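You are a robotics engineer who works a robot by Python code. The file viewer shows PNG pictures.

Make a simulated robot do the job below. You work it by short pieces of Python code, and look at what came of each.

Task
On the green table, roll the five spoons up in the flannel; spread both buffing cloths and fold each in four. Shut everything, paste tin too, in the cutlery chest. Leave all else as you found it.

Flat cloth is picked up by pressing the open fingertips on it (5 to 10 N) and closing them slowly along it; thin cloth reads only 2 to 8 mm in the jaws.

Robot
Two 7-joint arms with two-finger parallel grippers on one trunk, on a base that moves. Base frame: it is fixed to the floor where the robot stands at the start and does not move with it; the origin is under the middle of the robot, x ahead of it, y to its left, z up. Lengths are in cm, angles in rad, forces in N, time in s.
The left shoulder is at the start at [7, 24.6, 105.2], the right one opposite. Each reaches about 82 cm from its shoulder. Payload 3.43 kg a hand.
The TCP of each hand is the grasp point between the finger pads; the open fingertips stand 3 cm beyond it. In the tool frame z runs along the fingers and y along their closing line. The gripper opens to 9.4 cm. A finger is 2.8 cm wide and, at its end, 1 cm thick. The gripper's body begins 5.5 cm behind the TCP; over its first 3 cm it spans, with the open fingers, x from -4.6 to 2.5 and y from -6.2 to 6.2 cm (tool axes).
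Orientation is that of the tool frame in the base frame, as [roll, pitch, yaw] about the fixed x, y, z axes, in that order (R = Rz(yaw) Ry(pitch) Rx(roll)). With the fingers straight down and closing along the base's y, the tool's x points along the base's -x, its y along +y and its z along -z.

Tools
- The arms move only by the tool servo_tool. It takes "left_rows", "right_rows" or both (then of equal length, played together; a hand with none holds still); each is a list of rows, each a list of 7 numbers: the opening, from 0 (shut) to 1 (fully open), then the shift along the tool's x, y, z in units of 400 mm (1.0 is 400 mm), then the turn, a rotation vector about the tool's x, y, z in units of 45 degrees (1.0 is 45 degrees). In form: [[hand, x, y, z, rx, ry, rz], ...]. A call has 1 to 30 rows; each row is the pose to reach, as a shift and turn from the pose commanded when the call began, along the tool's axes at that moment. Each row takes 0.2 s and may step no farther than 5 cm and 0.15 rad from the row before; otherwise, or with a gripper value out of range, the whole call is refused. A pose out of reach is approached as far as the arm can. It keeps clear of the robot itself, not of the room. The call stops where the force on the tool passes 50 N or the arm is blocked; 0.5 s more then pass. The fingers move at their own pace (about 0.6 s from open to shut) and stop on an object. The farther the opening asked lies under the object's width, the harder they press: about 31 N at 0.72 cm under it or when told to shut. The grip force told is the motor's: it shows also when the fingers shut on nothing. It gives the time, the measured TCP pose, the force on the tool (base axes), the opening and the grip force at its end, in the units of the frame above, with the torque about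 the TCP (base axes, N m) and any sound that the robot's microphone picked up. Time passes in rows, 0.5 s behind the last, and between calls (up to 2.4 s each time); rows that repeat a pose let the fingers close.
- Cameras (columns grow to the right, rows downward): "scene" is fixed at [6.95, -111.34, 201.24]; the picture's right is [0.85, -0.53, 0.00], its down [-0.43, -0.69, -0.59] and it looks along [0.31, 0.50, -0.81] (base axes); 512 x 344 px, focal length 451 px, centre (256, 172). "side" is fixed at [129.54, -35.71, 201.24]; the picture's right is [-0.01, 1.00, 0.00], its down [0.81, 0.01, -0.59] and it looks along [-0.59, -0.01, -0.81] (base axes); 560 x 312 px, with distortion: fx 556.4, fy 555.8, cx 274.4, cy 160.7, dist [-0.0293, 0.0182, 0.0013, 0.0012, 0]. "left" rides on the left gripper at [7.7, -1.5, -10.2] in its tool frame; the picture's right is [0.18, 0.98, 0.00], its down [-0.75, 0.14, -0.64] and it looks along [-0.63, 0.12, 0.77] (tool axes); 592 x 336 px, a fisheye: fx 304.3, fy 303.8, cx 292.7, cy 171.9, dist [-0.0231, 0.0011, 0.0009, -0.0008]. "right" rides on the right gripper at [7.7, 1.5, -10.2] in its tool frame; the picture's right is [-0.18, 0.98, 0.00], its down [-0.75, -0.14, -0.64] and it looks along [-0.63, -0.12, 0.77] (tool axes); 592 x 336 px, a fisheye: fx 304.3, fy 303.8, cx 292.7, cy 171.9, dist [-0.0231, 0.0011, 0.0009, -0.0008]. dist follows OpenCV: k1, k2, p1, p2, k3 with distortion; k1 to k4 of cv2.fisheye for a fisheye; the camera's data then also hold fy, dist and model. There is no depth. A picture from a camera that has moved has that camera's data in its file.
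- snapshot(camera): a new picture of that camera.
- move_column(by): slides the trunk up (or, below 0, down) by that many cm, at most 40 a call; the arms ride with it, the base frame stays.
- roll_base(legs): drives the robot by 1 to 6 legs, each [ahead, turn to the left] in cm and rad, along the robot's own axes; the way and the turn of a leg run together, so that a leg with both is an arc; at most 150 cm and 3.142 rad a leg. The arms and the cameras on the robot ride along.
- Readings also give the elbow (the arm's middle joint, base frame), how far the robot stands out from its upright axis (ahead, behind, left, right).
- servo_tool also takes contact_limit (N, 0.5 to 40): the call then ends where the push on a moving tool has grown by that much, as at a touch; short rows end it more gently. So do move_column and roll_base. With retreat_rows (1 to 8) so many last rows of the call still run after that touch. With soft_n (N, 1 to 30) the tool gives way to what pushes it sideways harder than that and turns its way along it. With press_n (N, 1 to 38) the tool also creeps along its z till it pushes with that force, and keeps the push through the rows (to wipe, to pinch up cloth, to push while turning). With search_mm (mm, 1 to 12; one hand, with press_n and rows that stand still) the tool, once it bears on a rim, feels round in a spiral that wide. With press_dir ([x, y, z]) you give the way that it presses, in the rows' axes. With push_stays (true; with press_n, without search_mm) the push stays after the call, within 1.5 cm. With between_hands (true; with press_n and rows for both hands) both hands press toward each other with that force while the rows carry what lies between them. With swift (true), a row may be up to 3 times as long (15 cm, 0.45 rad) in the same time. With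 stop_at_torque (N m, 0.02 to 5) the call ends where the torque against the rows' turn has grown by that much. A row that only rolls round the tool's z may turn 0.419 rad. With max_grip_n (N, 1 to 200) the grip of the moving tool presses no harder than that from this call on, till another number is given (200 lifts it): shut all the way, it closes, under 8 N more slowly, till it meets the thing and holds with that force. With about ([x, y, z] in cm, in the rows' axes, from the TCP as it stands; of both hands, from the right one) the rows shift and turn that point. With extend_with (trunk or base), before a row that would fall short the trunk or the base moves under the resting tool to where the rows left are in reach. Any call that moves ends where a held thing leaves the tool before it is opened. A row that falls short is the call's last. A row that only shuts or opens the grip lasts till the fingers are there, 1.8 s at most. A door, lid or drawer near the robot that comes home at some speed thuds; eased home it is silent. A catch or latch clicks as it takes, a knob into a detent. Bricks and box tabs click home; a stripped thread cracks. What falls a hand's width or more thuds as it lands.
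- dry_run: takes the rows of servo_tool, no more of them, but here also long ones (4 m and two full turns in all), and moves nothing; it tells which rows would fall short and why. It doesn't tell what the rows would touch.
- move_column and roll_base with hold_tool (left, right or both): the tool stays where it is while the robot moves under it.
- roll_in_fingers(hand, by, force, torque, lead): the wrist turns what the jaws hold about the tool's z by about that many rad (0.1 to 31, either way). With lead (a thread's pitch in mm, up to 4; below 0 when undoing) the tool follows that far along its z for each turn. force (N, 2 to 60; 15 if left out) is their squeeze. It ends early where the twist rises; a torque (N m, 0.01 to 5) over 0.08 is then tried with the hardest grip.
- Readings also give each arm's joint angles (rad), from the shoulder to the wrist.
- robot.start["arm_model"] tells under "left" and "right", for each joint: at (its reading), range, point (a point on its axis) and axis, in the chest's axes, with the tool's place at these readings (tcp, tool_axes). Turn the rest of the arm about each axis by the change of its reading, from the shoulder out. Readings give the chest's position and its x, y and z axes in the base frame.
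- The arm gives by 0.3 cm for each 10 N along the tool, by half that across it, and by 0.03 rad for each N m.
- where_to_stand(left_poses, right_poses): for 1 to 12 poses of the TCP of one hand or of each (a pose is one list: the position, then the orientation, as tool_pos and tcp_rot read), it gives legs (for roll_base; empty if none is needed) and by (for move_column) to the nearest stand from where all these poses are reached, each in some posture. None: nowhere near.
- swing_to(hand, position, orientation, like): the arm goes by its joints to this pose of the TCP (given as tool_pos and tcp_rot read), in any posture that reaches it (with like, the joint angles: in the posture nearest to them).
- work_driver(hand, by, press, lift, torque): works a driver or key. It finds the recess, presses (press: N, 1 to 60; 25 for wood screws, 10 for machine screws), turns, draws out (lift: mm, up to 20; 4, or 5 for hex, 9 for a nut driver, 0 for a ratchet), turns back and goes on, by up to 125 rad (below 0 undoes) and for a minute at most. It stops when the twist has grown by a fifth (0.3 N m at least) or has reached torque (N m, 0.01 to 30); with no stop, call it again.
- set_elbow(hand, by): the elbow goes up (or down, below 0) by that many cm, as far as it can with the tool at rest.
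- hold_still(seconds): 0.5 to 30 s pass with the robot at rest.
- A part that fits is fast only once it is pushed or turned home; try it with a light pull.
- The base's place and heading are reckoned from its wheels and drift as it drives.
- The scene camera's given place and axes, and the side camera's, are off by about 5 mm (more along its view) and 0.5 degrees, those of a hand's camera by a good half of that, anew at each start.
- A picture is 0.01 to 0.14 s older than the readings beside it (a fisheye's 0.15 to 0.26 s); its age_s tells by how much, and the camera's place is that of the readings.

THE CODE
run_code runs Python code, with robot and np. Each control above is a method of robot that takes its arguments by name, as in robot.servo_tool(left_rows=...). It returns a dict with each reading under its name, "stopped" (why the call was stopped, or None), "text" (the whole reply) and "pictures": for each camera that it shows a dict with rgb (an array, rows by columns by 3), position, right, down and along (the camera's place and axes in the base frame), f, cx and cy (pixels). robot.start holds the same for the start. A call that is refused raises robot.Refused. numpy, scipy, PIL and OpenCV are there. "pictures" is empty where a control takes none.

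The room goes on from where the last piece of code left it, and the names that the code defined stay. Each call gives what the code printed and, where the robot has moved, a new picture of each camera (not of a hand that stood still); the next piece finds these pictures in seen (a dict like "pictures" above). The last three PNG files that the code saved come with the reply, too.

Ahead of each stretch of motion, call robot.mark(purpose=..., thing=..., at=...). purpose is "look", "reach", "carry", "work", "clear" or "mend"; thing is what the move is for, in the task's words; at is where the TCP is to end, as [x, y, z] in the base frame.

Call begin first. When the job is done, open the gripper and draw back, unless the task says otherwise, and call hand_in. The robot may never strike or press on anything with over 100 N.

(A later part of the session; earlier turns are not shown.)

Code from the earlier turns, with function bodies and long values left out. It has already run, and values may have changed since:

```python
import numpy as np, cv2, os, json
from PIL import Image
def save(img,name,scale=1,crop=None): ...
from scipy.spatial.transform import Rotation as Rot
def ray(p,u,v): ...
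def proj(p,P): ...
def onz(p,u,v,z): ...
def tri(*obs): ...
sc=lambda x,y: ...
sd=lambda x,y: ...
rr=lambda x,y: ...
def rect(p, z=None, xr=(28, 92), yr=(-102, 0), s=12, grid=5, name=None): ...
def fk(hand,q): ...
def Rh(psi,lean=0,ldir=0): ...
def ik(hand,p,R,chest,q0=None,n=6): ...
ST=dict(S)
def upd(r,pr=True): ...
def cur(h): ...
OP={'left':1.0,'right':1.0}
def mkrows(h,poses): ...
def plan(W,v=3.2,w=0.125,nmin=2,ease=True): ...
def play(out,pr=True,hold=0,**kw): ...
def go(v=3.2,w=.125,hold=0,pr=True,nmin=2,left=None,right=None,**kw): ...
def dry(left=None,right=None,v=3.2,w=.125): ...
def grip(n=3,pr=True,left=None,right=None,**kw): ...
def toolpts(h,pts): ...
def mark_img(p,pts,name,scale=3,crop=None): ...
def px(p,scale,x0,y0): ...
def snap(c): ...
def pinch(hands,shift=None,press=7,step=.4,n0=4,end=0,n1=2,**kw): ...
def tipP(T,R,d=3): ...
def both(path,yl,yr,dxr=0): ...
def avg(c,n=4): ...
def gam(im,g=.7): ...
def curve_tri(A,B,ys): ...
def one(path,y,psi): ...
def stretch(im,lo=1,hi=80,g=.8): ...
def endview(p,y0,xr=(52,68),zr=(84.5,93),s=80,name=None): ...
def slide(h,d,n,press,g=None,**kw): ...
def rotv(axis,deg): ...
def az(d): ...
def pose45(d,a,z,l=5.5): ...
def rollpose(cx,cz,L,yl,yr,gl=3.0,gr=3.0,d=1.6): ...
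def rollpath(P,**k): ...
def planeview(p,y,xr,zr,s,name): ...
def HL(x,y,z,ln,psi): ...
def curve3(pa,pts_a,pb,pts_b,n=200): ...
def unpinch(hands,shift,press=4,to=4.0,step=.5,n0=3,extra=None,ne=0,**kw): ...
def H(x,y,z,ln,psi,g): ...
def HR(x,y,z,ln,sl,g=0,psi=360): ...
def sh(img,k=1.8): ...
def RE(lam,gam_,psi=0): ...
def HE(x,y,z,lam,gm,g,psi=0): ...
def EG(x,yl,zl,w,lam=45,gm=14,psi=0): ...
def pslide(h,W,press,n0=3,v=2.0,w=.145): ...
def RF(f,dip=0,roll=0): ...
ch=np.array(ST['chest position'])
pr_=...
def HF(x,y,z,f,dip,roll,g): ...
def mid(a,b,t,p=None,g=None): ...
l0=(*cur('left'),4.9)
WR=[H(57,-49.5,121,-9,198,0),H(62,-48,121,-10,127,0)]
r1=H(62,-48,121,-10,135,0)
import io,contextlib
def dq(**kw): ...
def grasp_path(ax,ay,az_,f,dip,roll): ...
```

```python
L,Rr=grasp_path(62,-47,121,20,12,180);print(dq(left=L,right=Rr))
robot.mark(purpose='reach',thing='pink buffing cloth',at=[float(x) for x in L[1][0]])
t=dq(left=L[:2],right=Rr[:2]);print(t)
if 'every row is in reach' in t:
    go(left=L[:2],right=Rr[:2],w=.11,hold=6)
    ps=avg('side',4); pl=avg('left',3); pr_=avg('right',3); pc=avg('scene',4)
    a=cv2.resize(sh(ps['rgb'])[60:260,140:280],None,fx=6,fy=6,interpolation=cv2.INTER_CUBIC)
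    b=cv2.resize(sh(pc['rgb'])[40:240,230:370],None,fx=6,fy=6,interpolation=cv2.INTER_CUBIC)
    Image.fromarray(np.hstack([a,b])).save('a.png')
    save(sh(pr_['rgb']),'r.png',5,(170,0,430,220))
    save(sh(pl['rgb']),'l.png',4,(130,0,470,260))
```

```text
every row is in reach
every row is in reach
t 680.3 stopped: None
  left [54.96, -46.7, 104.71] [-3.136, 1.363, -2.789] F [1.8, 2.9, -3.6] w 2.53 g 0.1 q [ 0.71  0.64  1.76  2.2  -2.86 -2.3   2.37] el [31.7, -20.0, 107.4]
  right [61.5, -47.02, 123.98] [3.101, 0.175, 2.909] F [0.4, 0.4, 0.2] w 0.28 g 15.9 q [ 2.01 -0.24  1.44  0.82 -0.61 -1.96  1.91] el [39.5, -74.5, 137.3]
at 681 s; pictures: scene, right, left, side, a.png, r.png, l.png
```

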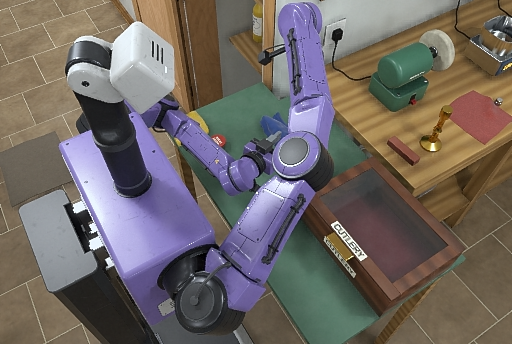

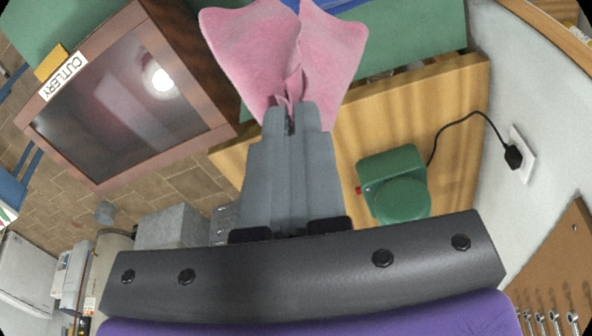

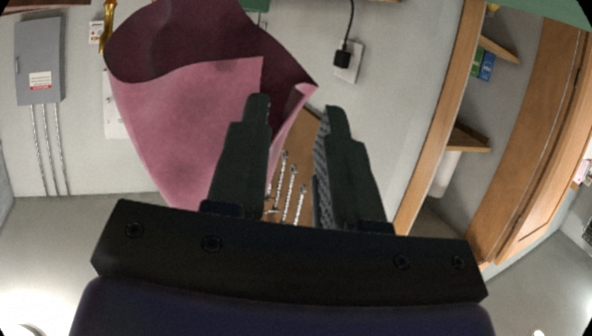

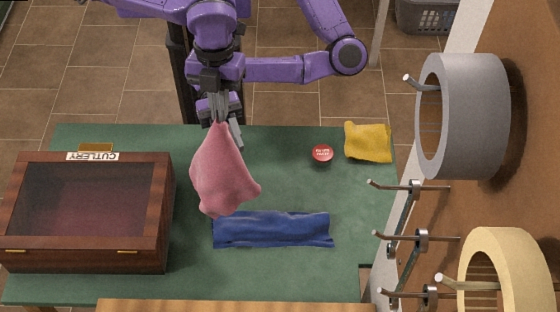

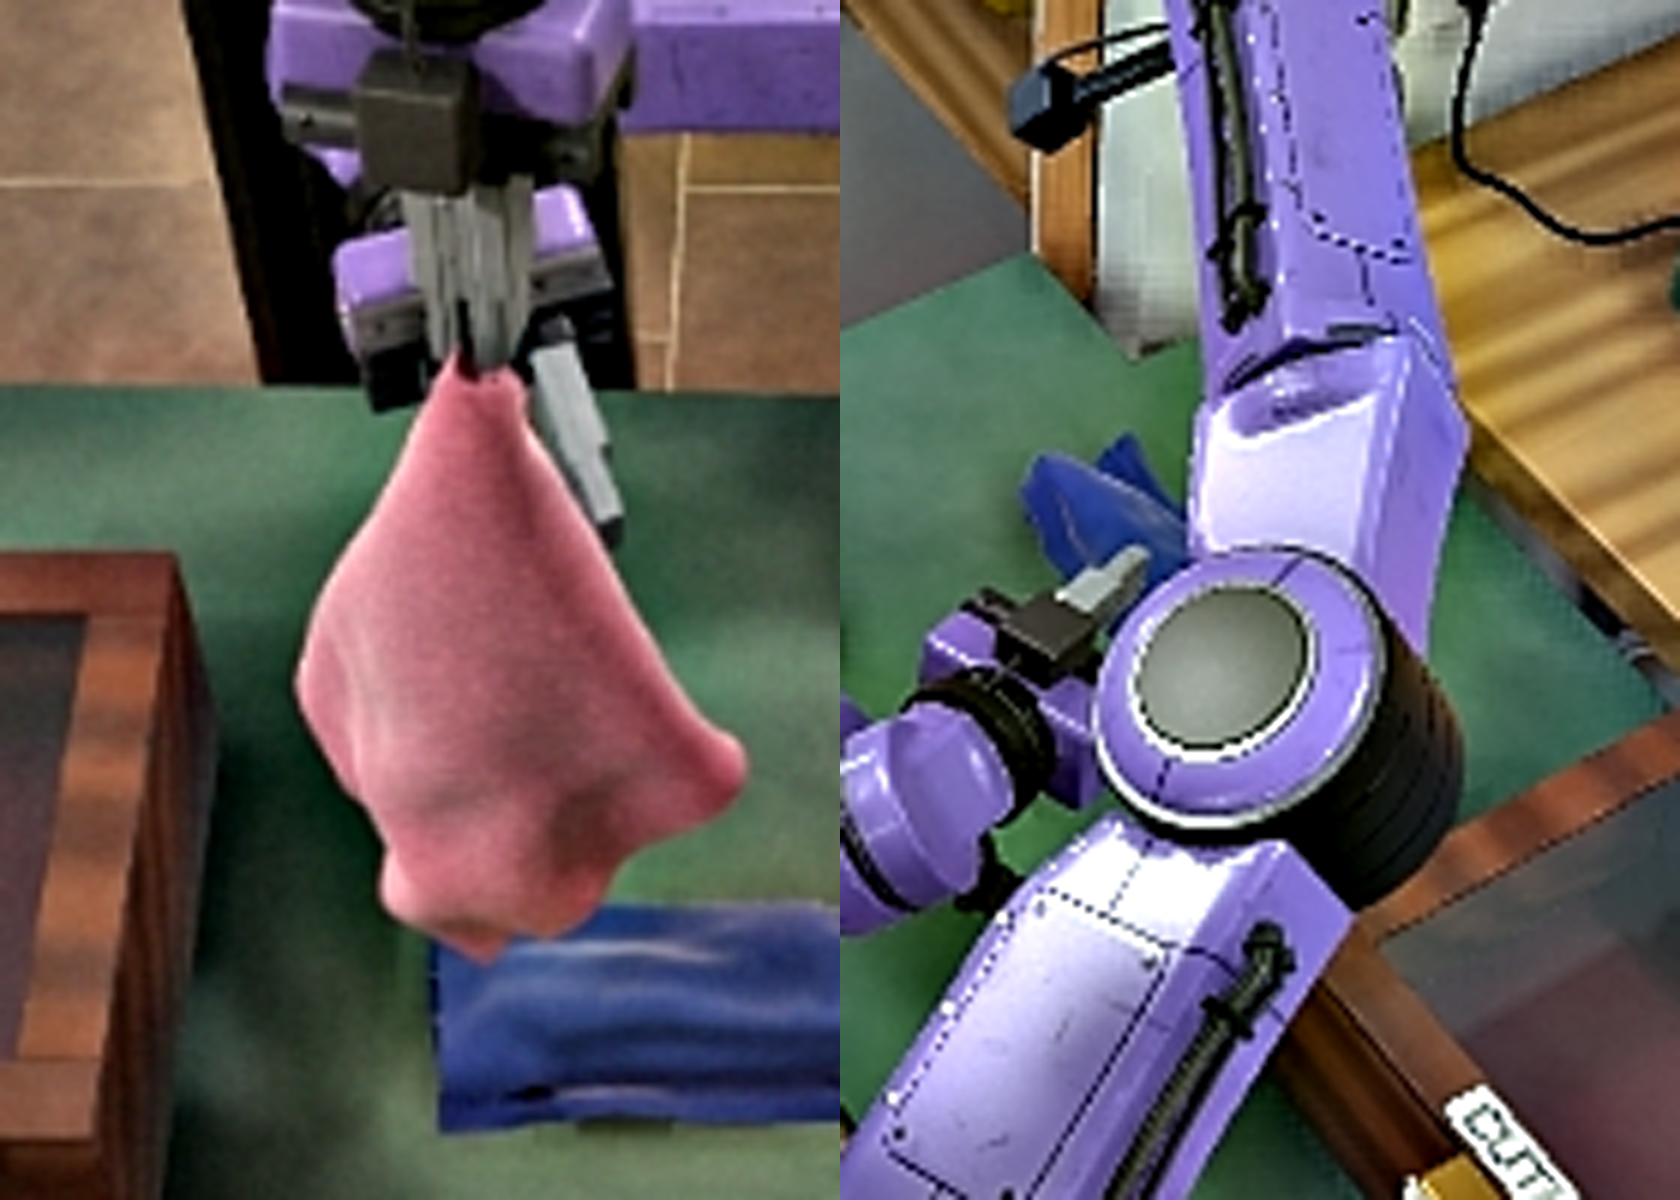

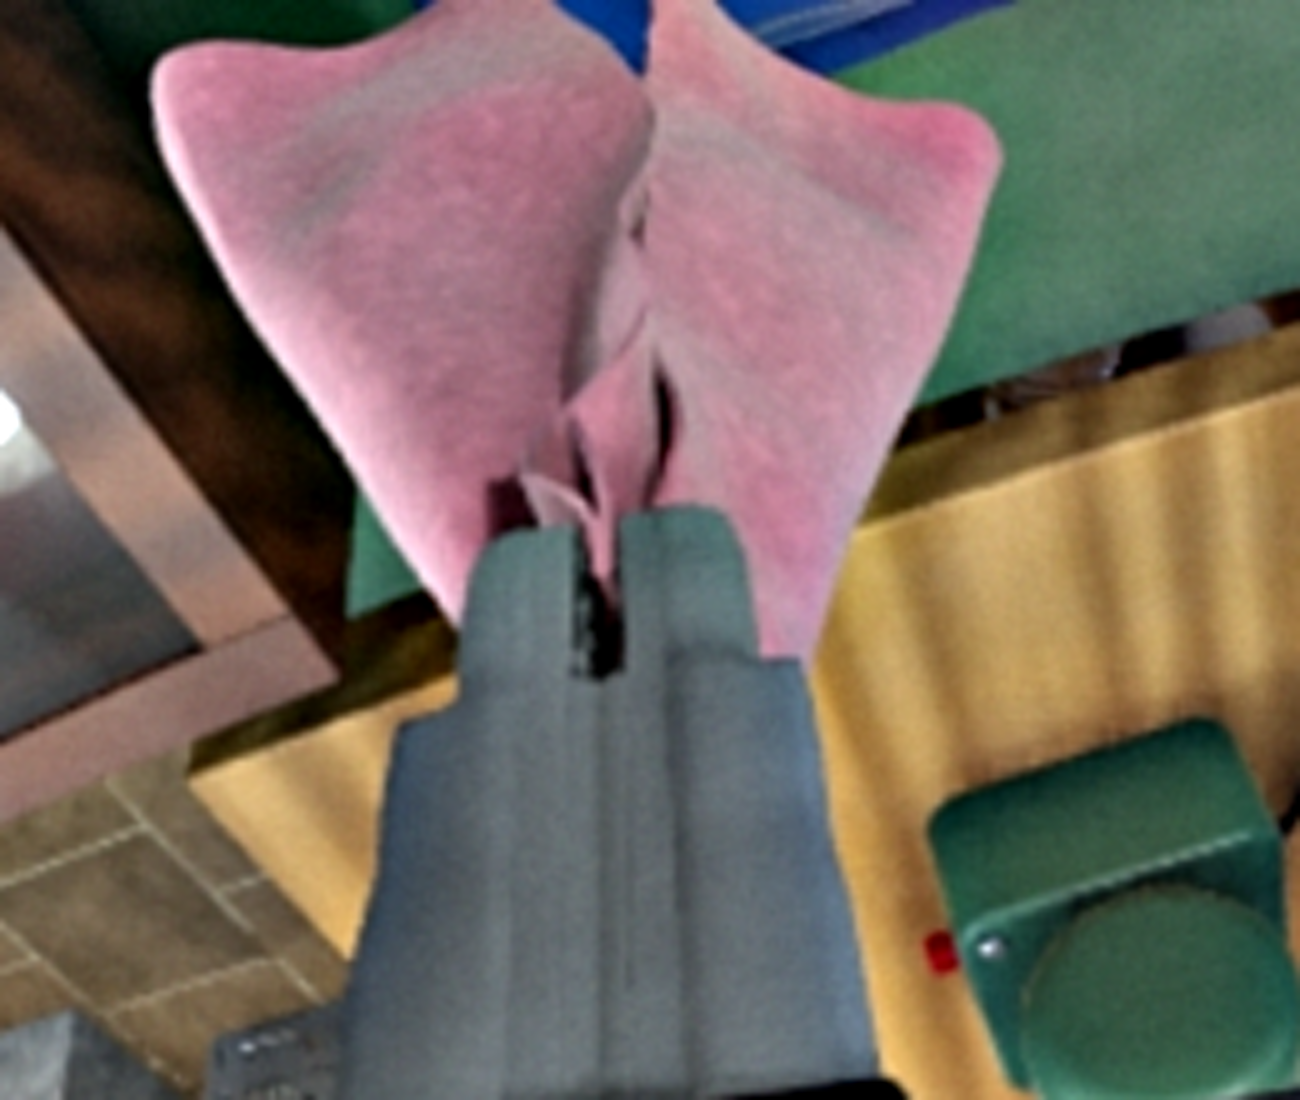

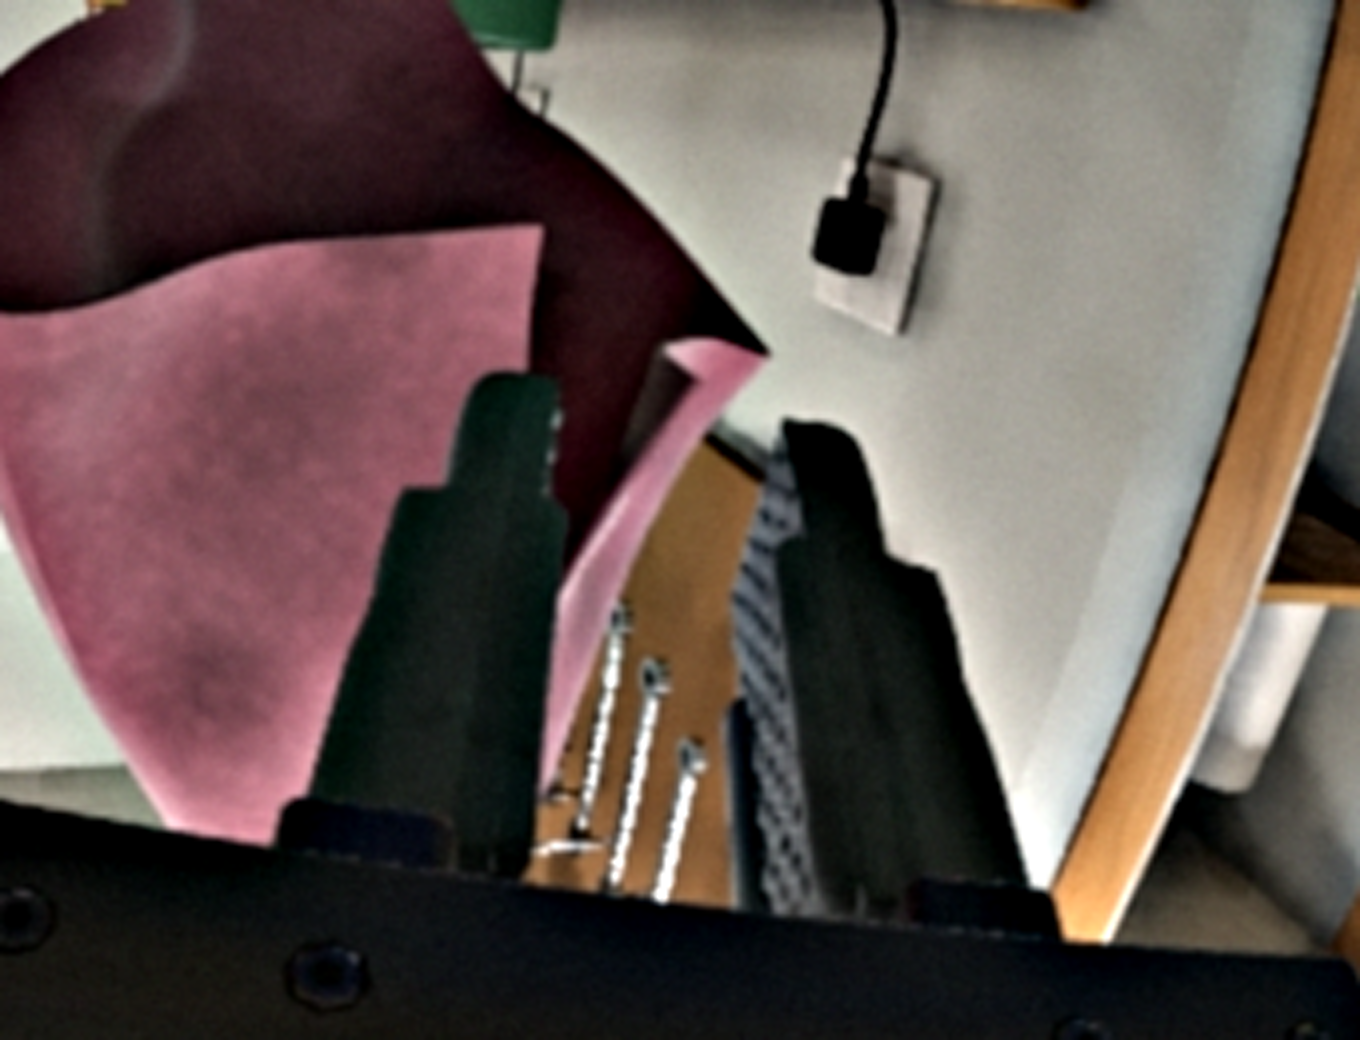

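```python
p,R=cur('left')
def tl(P): return (R.T@(np.array(P)-p)).round(2)
NL,e=tri((pl,296,86.5),(pr_,302.5,-13));print(NL,e,tl(NL))
A_,e=tri((pl,321.6,88.4),(pr_,368,28));print(A_,e,tl(A_))
FR,e=tri((pl,265.2,56.2),(pr_,268,-10));print(FR,e,tl(FR))
for z in(102.4,102.9,103.4): print(z,onz(pl,296,86.5,z).round(1),tl(onz(pl,296,86.5,z)))
c=curve3(pl,[(296,86.5),(302,84.5),(312,85.5),(321.6,88.4)],pr_,[(302.5,-13),(314,0),(326,11),(340,19),(355,20),(368,28)])
print(c)
```

```text
[ 60.83 -44.21 102.89] [0.22, 0.22] [0.47 0.35 6.61]
[ 66.89 -39.37 104.17] [0.11, 0.11] [-2.3   2.83 13.53]
[ 59.96 -47.14 101.21] [0.2, 0.2] [ 2.49 -2.11  5.18]
102.4 [ 58.6 -45.5 102.4] [ 1.47 -0.09  4.24]
102.9 [ 60.9 -44.4 102.9] [0.47 0.13 6.55]
103.4 [ 63.1 -43.4 103.4] [-0.53  0.35  8.87]
Traceback (most recent call last):
  File "code220", line 8, in <module>
    c=curve3(pl,[(296,86.5),(302,84.5),(312,85.5),(321.6,88.4)],pr_,[(302.5,-13),(314,0),(326,11),(340,19),(355,20),(368,28)])
  File "code141", line 5, in curve3
    best=min(((sum(tri(pa(*a),pb(*b))[1]),i) for i,b in enumerate(B)))
  File "code141", line 5, in <genexpr>
    best=min(((sum(tri(pa(*a),pb(*b))[1]),i) for i,b in enumerate(B)))
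                       ~~^^^^
TypeError: 'dict' object is not callable
at 681 s; pictures: none, as the robot has not moved
```

```python
P=p+R@np.array([-1.0,.45,6.4])
robot.mark(purpose='reach',thing='pink buffing cloth',at=[float(x) for x in P])
W=[(p+R@np.array([-.3,.35,2.5]),R,2.1),(P,R,2.1)]
t=dq(left=W);print(t)
if 'every row is in reach' in t:
    go(left=W,v=1.5,hold=2)
    pl=avg('left',3); pr_=avg('right',3)
    save(sh(pr_['rgb']),'r.png',5,(170,0,430,220))
    save(np.clip(pl['rgb']*1.5,0,255).astype(np.uint8),'l.png',5,(170,20,420,240))
```

```text
every row is in reach
t 682.9 stopped: None
  left [60.93, -44.04, 104.4] [-3.136, 1.363, -2.787] F [1.5, 2.5, -3.4] w 2.23 g 0.0 q [ 1.03  0.71  1.56  2.08 -2.71 -2.14  2.47] el [35.5, -18.2, 113.8]
  right [61.51, -47.03, 123.97] [3.101, 0.175, 2.909] F [0.2, 0.3, 0.0] w 0.28 g 15.1 q [ 2.01 -0.24  1.44  0.82 -0.61 -1.96  1.91] el [39.5, -74.5, 137.3]
at 683 s; pictures: scene, left, side, r.png, l.png
```

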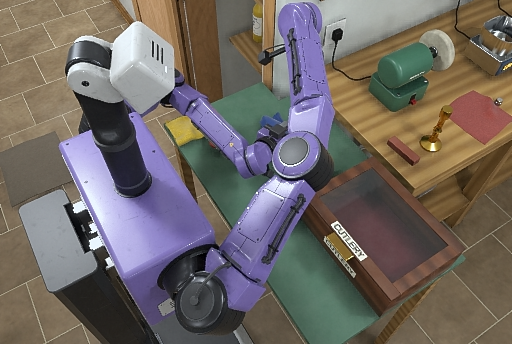

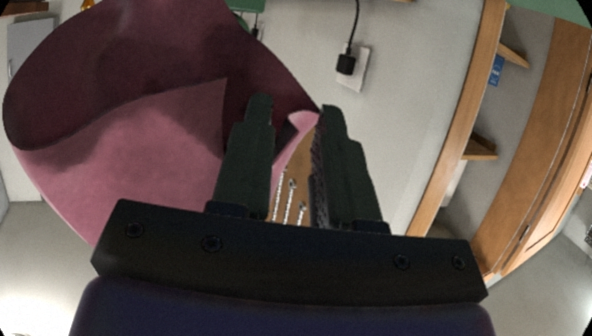

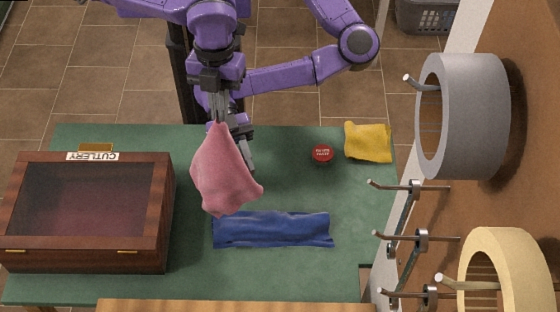

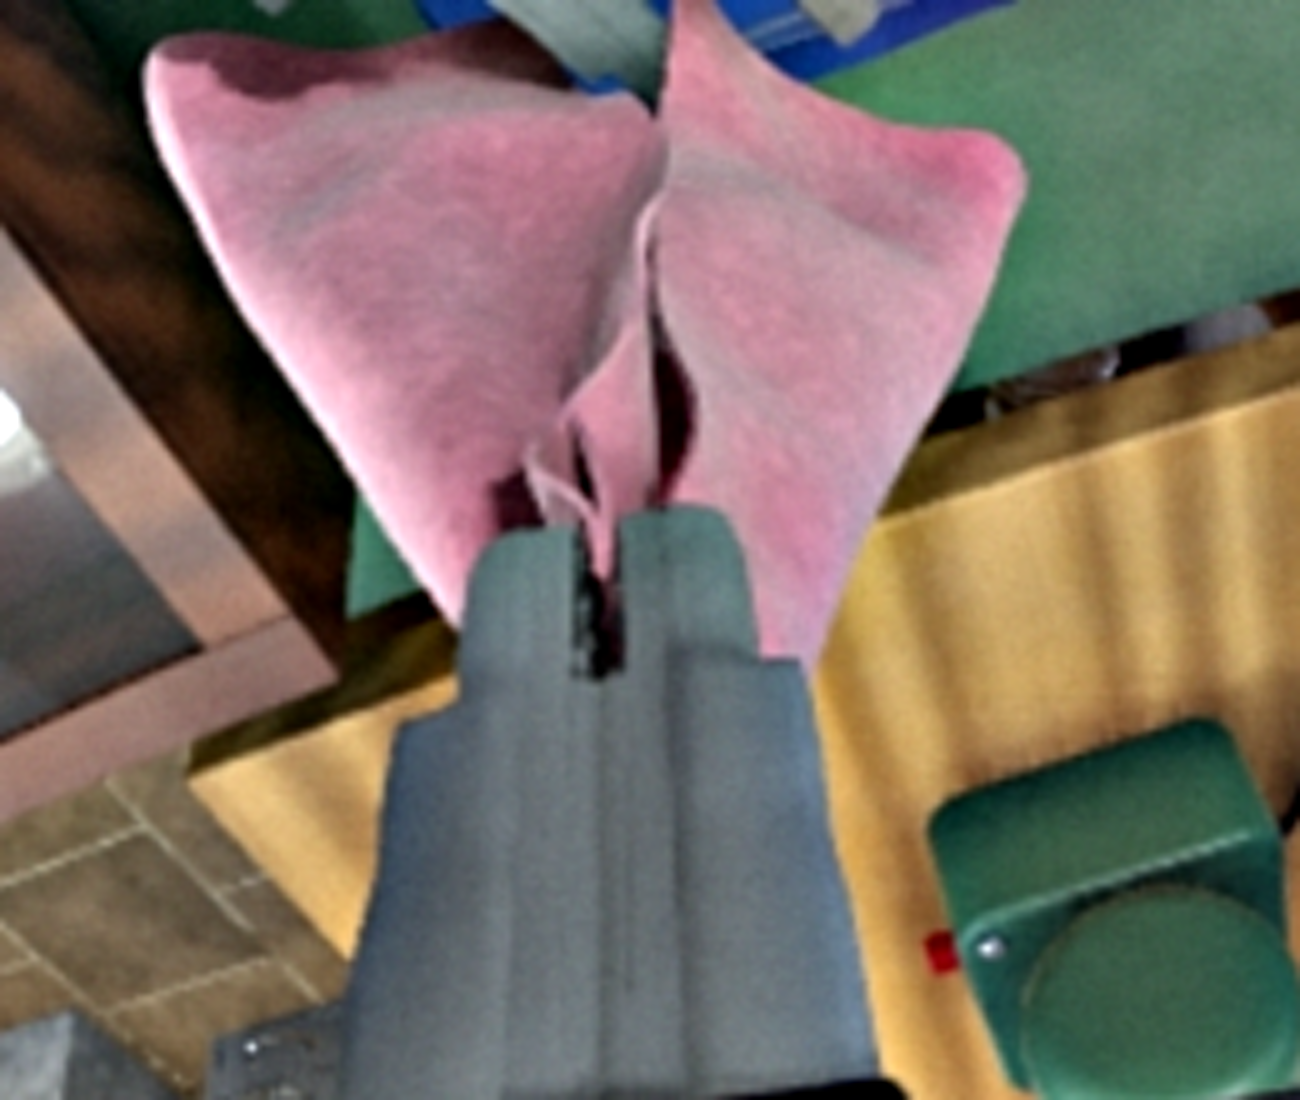

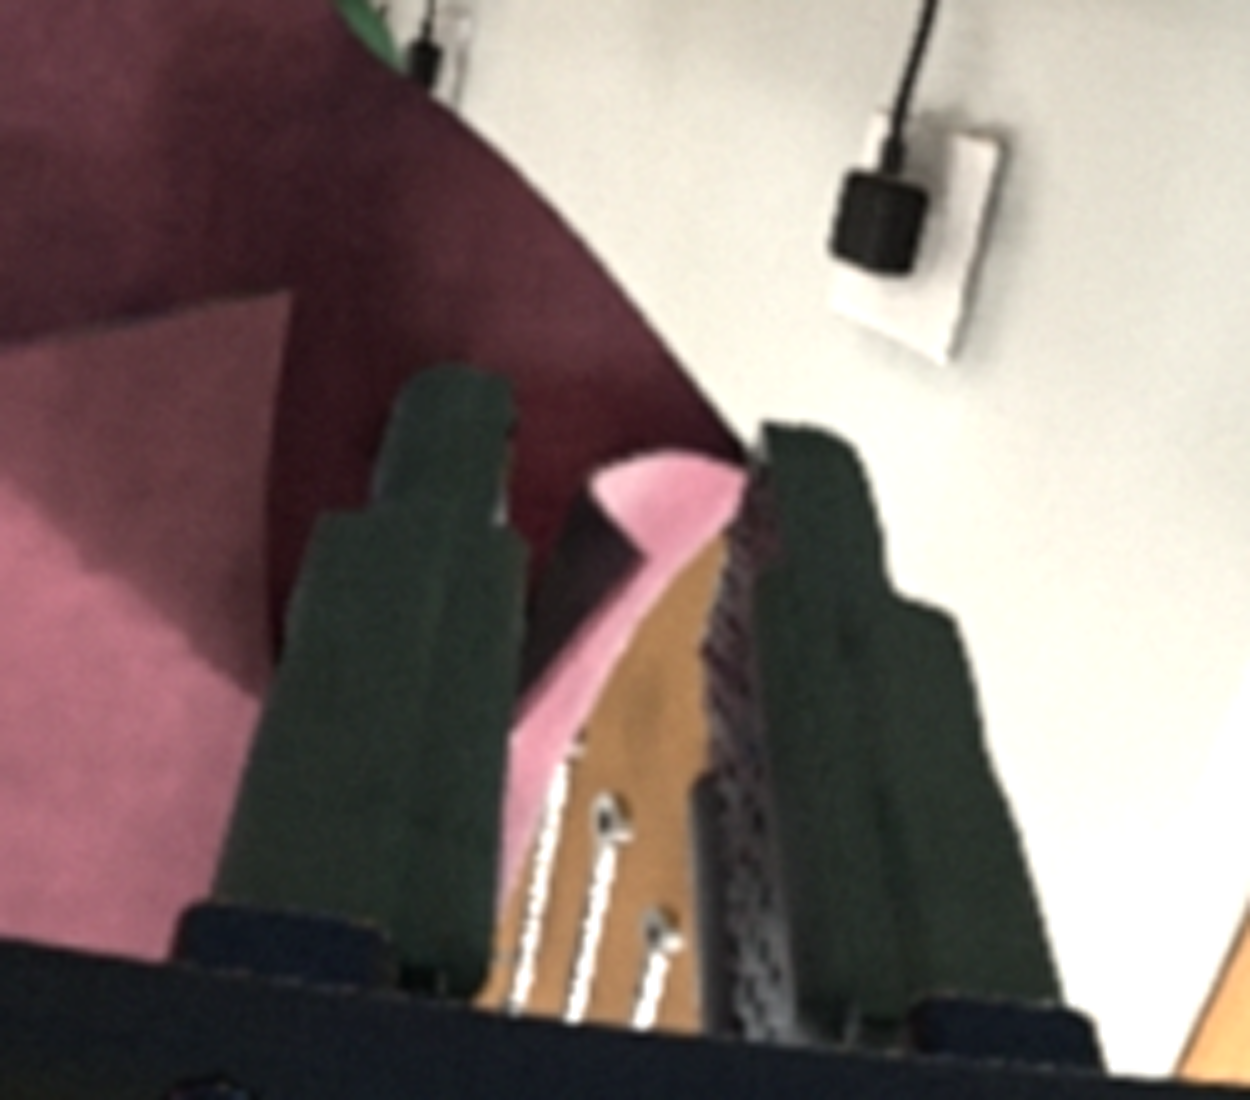

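```python
p,R=cur('left')
NL,e=tri((pl,287.6,117),(pr_,306.3,-5));print(NL,e,tl(NL))
print(tl(onz(pl,287.6,117,102.9)))
P=p+R@np.array([0,.1,.8])
go(left=[(P,R,2.1)],v=1.0)
pl=avg('left',2)
save(np.clip(pl['rgb']*1.5,0,255).astype(np.uint8),'l0.png',4,(200,40,400,220))
p,R=cur('left');rows=[[w/9.41,0,0,0,0,0,0] for w in(1.6,1.2,.9,0,0)]
r=upd(robot.servo_tool(left_rows=rows));OP['left']=0
pl=avg('left',3); pr_=avg('right',3)
save(sh(pr_['rgb']),'r.png',4,(170,0,430,220))
save(np.clip(pl['rgb']*1.5,0,255).astype(np.uint8),'l.png',4,(170,20,420,240))
```

```text
[ 61.75 -44.11 102.84] [0.12, 0.12] [ 1.37 -0.34  1.05]
[ 1.28 -0.45  1.2 ]
t 684.2 stopped: None
  left [61.61, -43.74, 104.25] [-3.136, 1.363, -2.787] F [1.6, 2.6, -3.5] w 2.23 g 0.2 q [ 1.05  0.72  1.55  2.06 -2.71 -2.11  2.46] el [35.6, -18.2, 114.1]
  right [61.51, -47.02, 123.97] [3.101, 0.175, 2.909] F [0.2, 0.1, 0.1] w 0.28 g 15.5 q [ 2.01 -0.24  1.44  0.82 -0.61 -1.96  1.91] el [39.5, -74.5, 137.3]
t 695.6 stopped: None
  left [61.6, -43.75, 104.23] [-3.135, 1.363, -2.787] F [1.2, 2.7, -3.3] w 0.67 g 5.6 q [ 1.05  0.72  1.55  2.06 -2.71 -2.11  2.46] el [35.6, -18.1, 114.1]
  right [61.51, -47.02, 123.98] [3.101, 0.175, 2.909] F [0.6, 0.3, 0.0] w 0.28 g 15.7 q [ 2.01 -0.24  1.44  0.82 -0.61 -1.96  1.91] el [39.5, -74.5, 137.3]
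at 696 s; pictures: scene, left, side, l0.png, r.png, l.png
```

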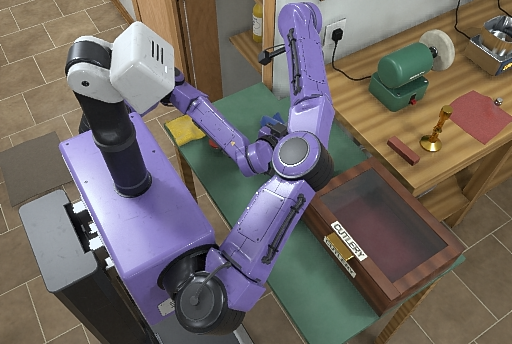

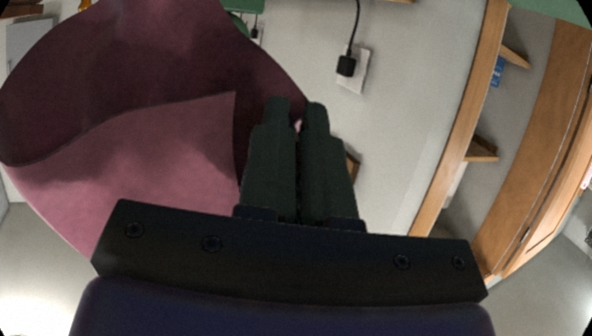

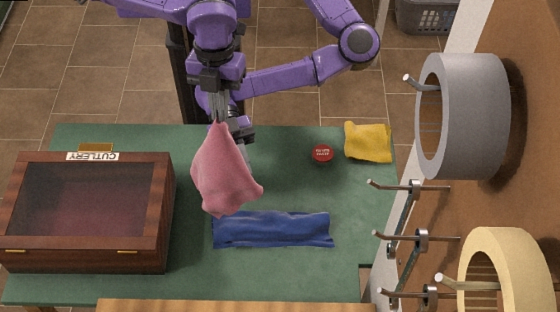

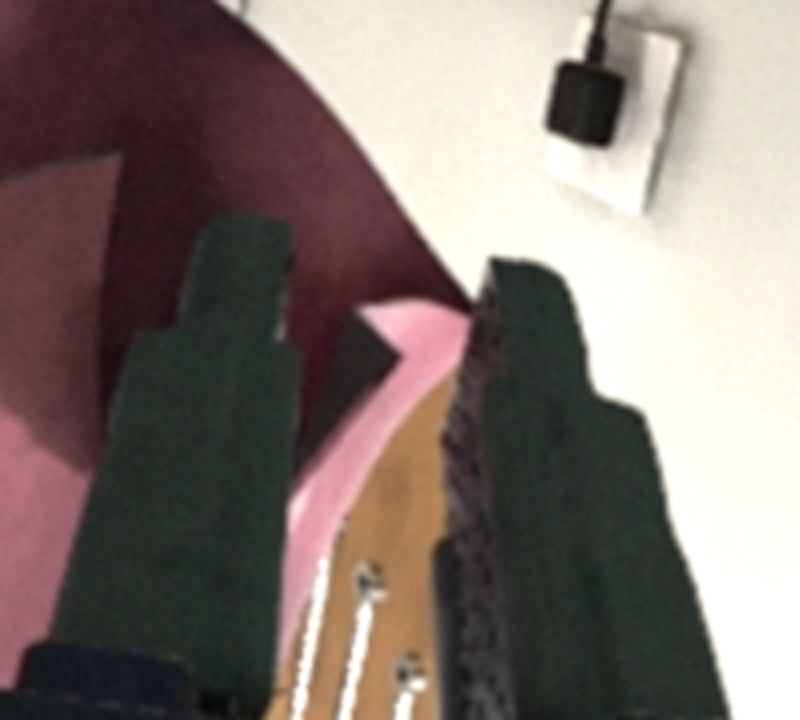

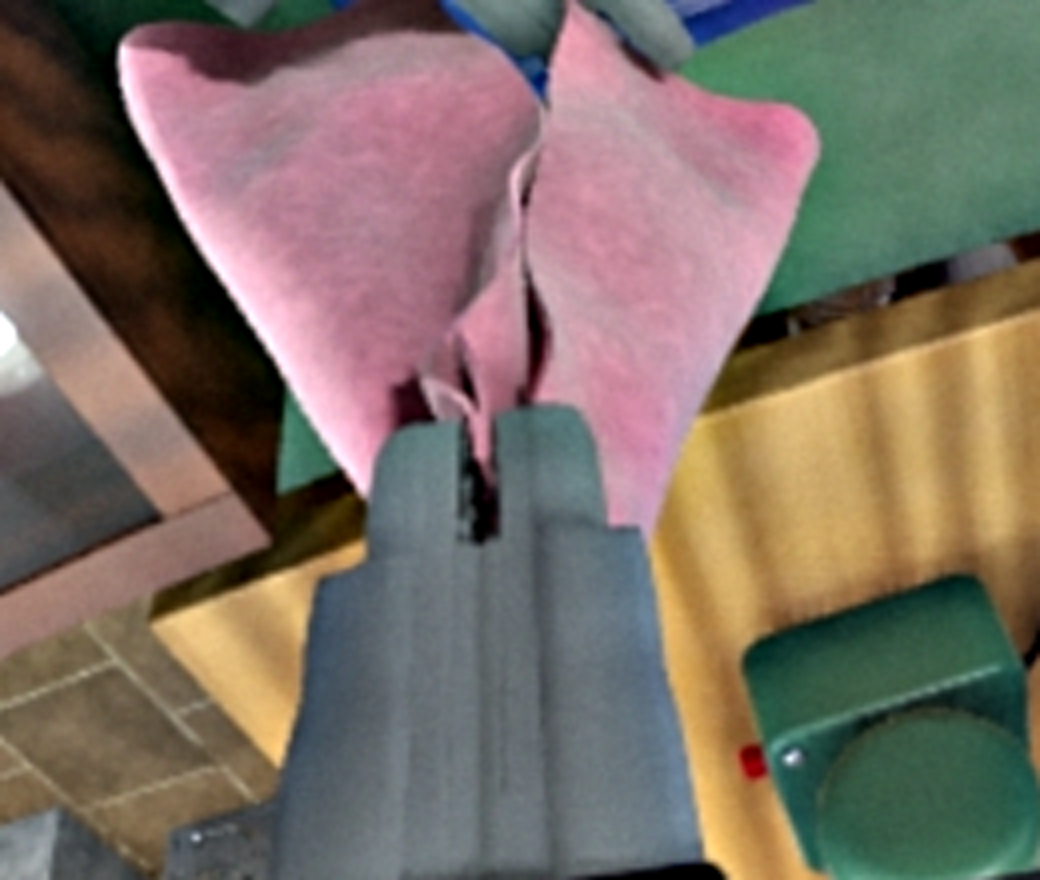

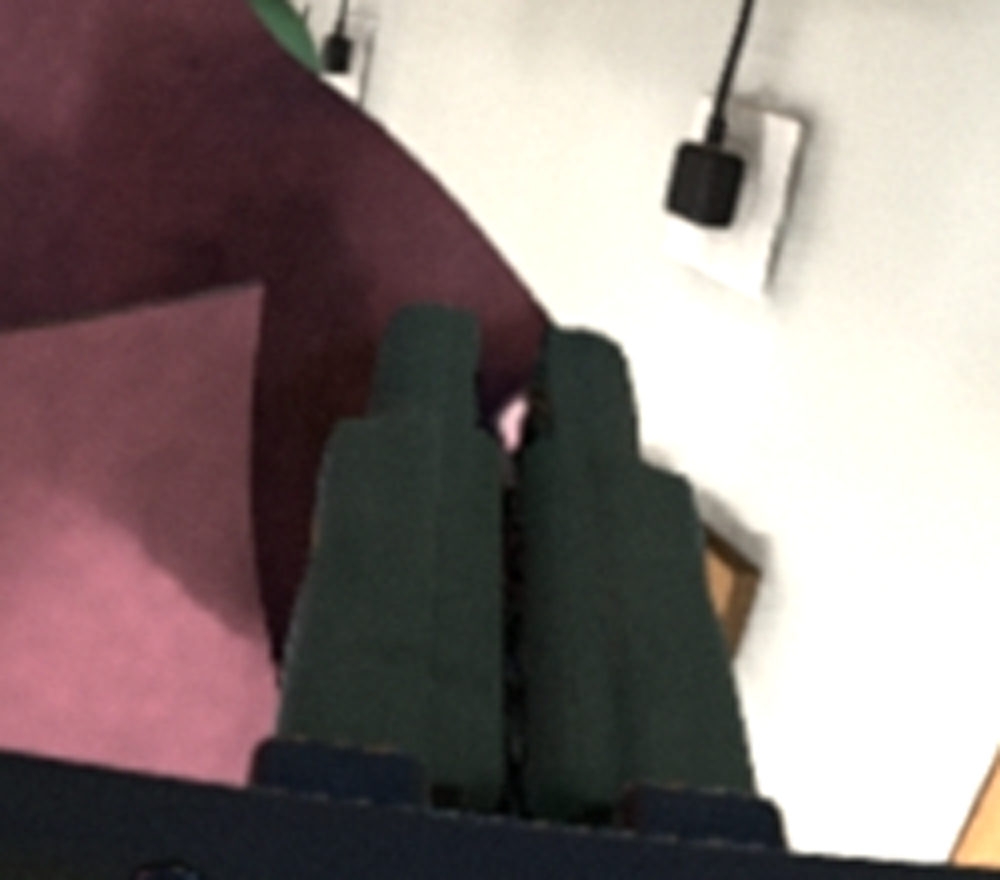

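```python
print(r['text'][:200])
r=grip(1,left=0)
print(r['text'][:600])
pl=avg('left',3)
save(np.clip(pl['rgb']*1.8,0,255).astype(np.uint8),'l.png',6,(220,60,380,200))
```

```text
t: 695.6
left_tool_pos: [61.6, -43.75, 104.23]
left_tcp_rot: [-3.135, 1.363, -2.787]
left_contact_force: [1.2, 2.7, -3.3]
left_mean force: [1.42, 2.5, -3.41]
left_wrist_torque: [0.0, -0.44, -0.24]
lef
t 695.9 stopped: None
  left [61.6, -43.75, 104.23] [-3.135, 1.363, -2.787] F [1.6, 2.0, -3.6] w 0.67 g 5.7 q [ 1.05  0.72  1.55  2.06 -2.71 -2.11  2.46] el [35.6, -18.1, 114.1]
  right [61.5, -47.02, 123.98] [3.101, 0.175, 2.909] F [0.5, 0.1, 0.1] w 0.28 g 15.4 q [ 2.01 -0.24  1.44  0.82 -0.61 -1.96  1.91] el [39.5, -74.5, 137.3]
t: 695.9
left_tool_pos: [61.6, -43.75, 104.23]
left_tcp_rot: [-3.135, 1.363, -2.787]
left_contact_force: [1.6, 2.0, -3.6]
left_mean force: [1.48, 2.59, -3.36]
left_wrist_torque: [0.04, -0.46, -0.13]
left_gripper_width: 0.67
left_grip_force: 5.7
left_joint angles: [1.049, 0.717, 1.546, 2.058, -2.712, -2.108, 2.461]
left_elbow: [35.6, -18.1, 114.1]
right_tool_pos: [61.5, -47.02, 123.98]
right_tcp_rot: [3.101, 0.175, 2.909]
right_contact_force: [0.5, 0.1, 0.1]
right_mean force: [0.52, 0.21, 0.07]
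right_wrist_torque: [0.0, 0.08, -0.01]
right_gripper_width: 0.28
right_grip_force: 15.4
right_joint a
at 696 s; pictures: scene, side, l.png
```

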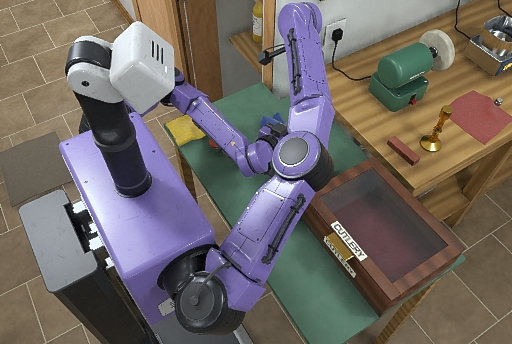

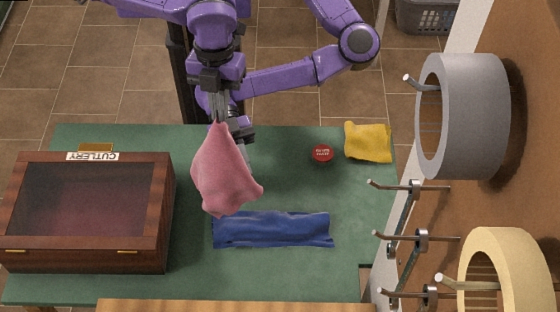

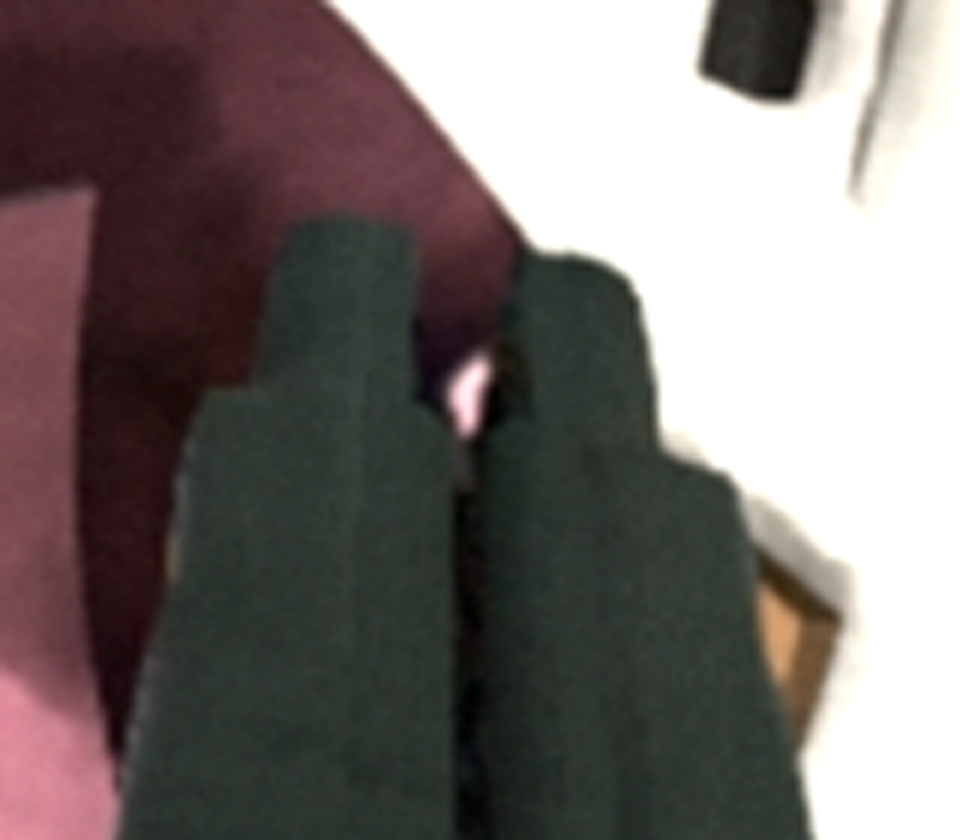

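```python
r=grip(2,left=0,max_grip_n=200)
pl=avg('left',3)
save(np.clip(pl['rgb']*1.8,0,255).astype(np.uint8),'l.png',6,(220,60,380,200))
```

```text
t 696.4 stopped: None
  left [61.6, -43.75, 104.23] [-3.135, 1.363, -2.787] F [1.6, 2.5, -3.3] w 0.67 g 4.8 q [ 1.05  0.72  1.55  2.06 -2.71 -2.11  2.46] el [35.6, -18.1, 114.1]
  right [61.5, -47.02, 123.98] [3.101, 0.175, 2.909] F [0.5, 0.3, 0.2] w 0.28 g 15.7 q [ 2.01 -0.24  1.44  0.82 -0.61 -1.96  1.91] el [39.5, -74.5, 137.3]
at 696 s; pictures: scene, side, l.png
```

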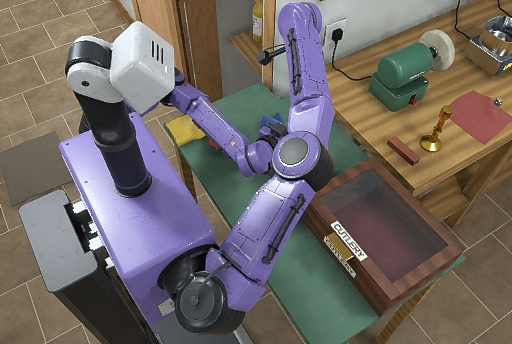

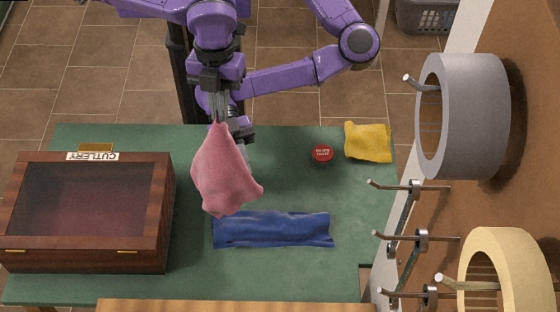

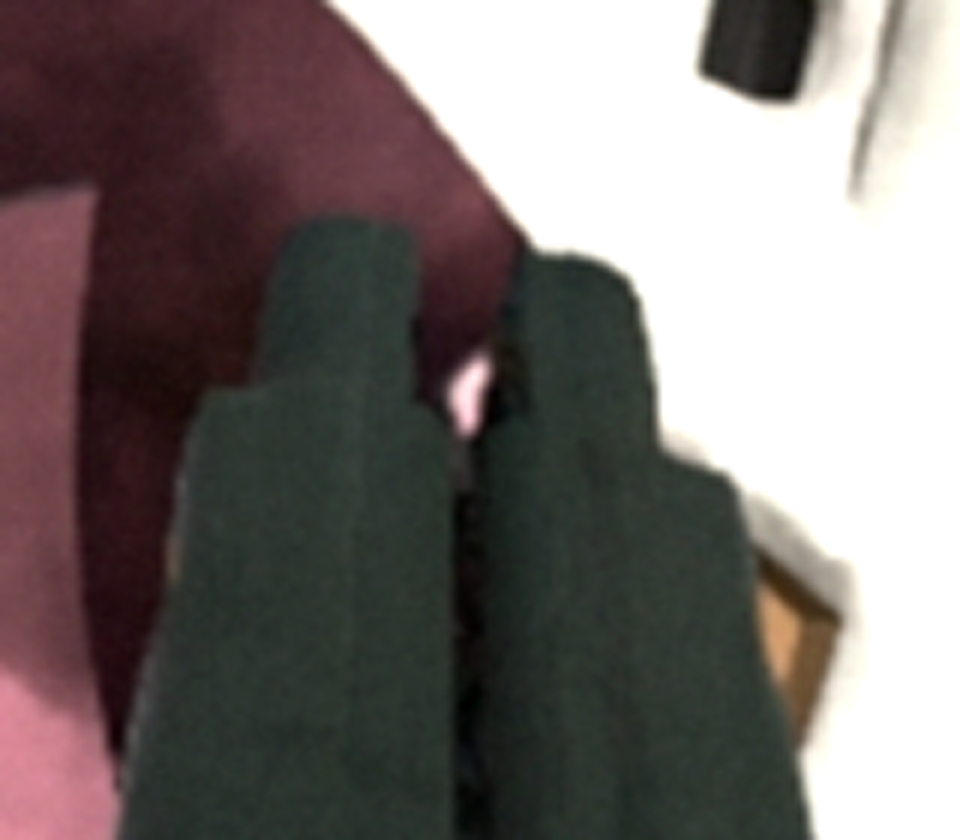

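```python
r=upd(robot.servo_tool(left_rows=[[1.4/9.41,0,0,0,0,0,0],[0,0,0,0,0,0,0],[0,0,0,0,0,0,0]]));OP['left']=0
print(r['text'][:100])
pl=avg('left',3);pr_=avg('right',3)
save(np.clip(pl['rgb']*1.8,0,255).astype(np.uint8),'l.png',6,(220,60,380,200))
save(sh(pr_['rgb']),'r.png',4,(170,0,430,220))
```

```text
t 702.2 stopped: None
  left [61.58, -43.81, 104.19] [-3.133, 1.361, -2.786] F [1.6, 2.9, -3.2] w 0.64 g 10.9 q [ 1.05  0.72  1.55  2.06 -2.71 -2.11  2.46] el [35.7, -18.2, 114.1]
  right [61.51, -47.02, 123.98] [3.101, 0.175, 2.909] F [0.5, 0.1, 0.1] w 0.28 g 15.6 q [ 2.01 -0.24  1.44  0.82 -0.61 -1.96  1.91] el [39.5, -74.5, 137.3]
t: 702.2
left_tool_pos: [61.58, -43.81, 104.19]
left_tcp_rot: [-3.133, 1.361, -2.786]
left_contact_f
at 702 s; pictures: scene, side, l.png, r.png
```

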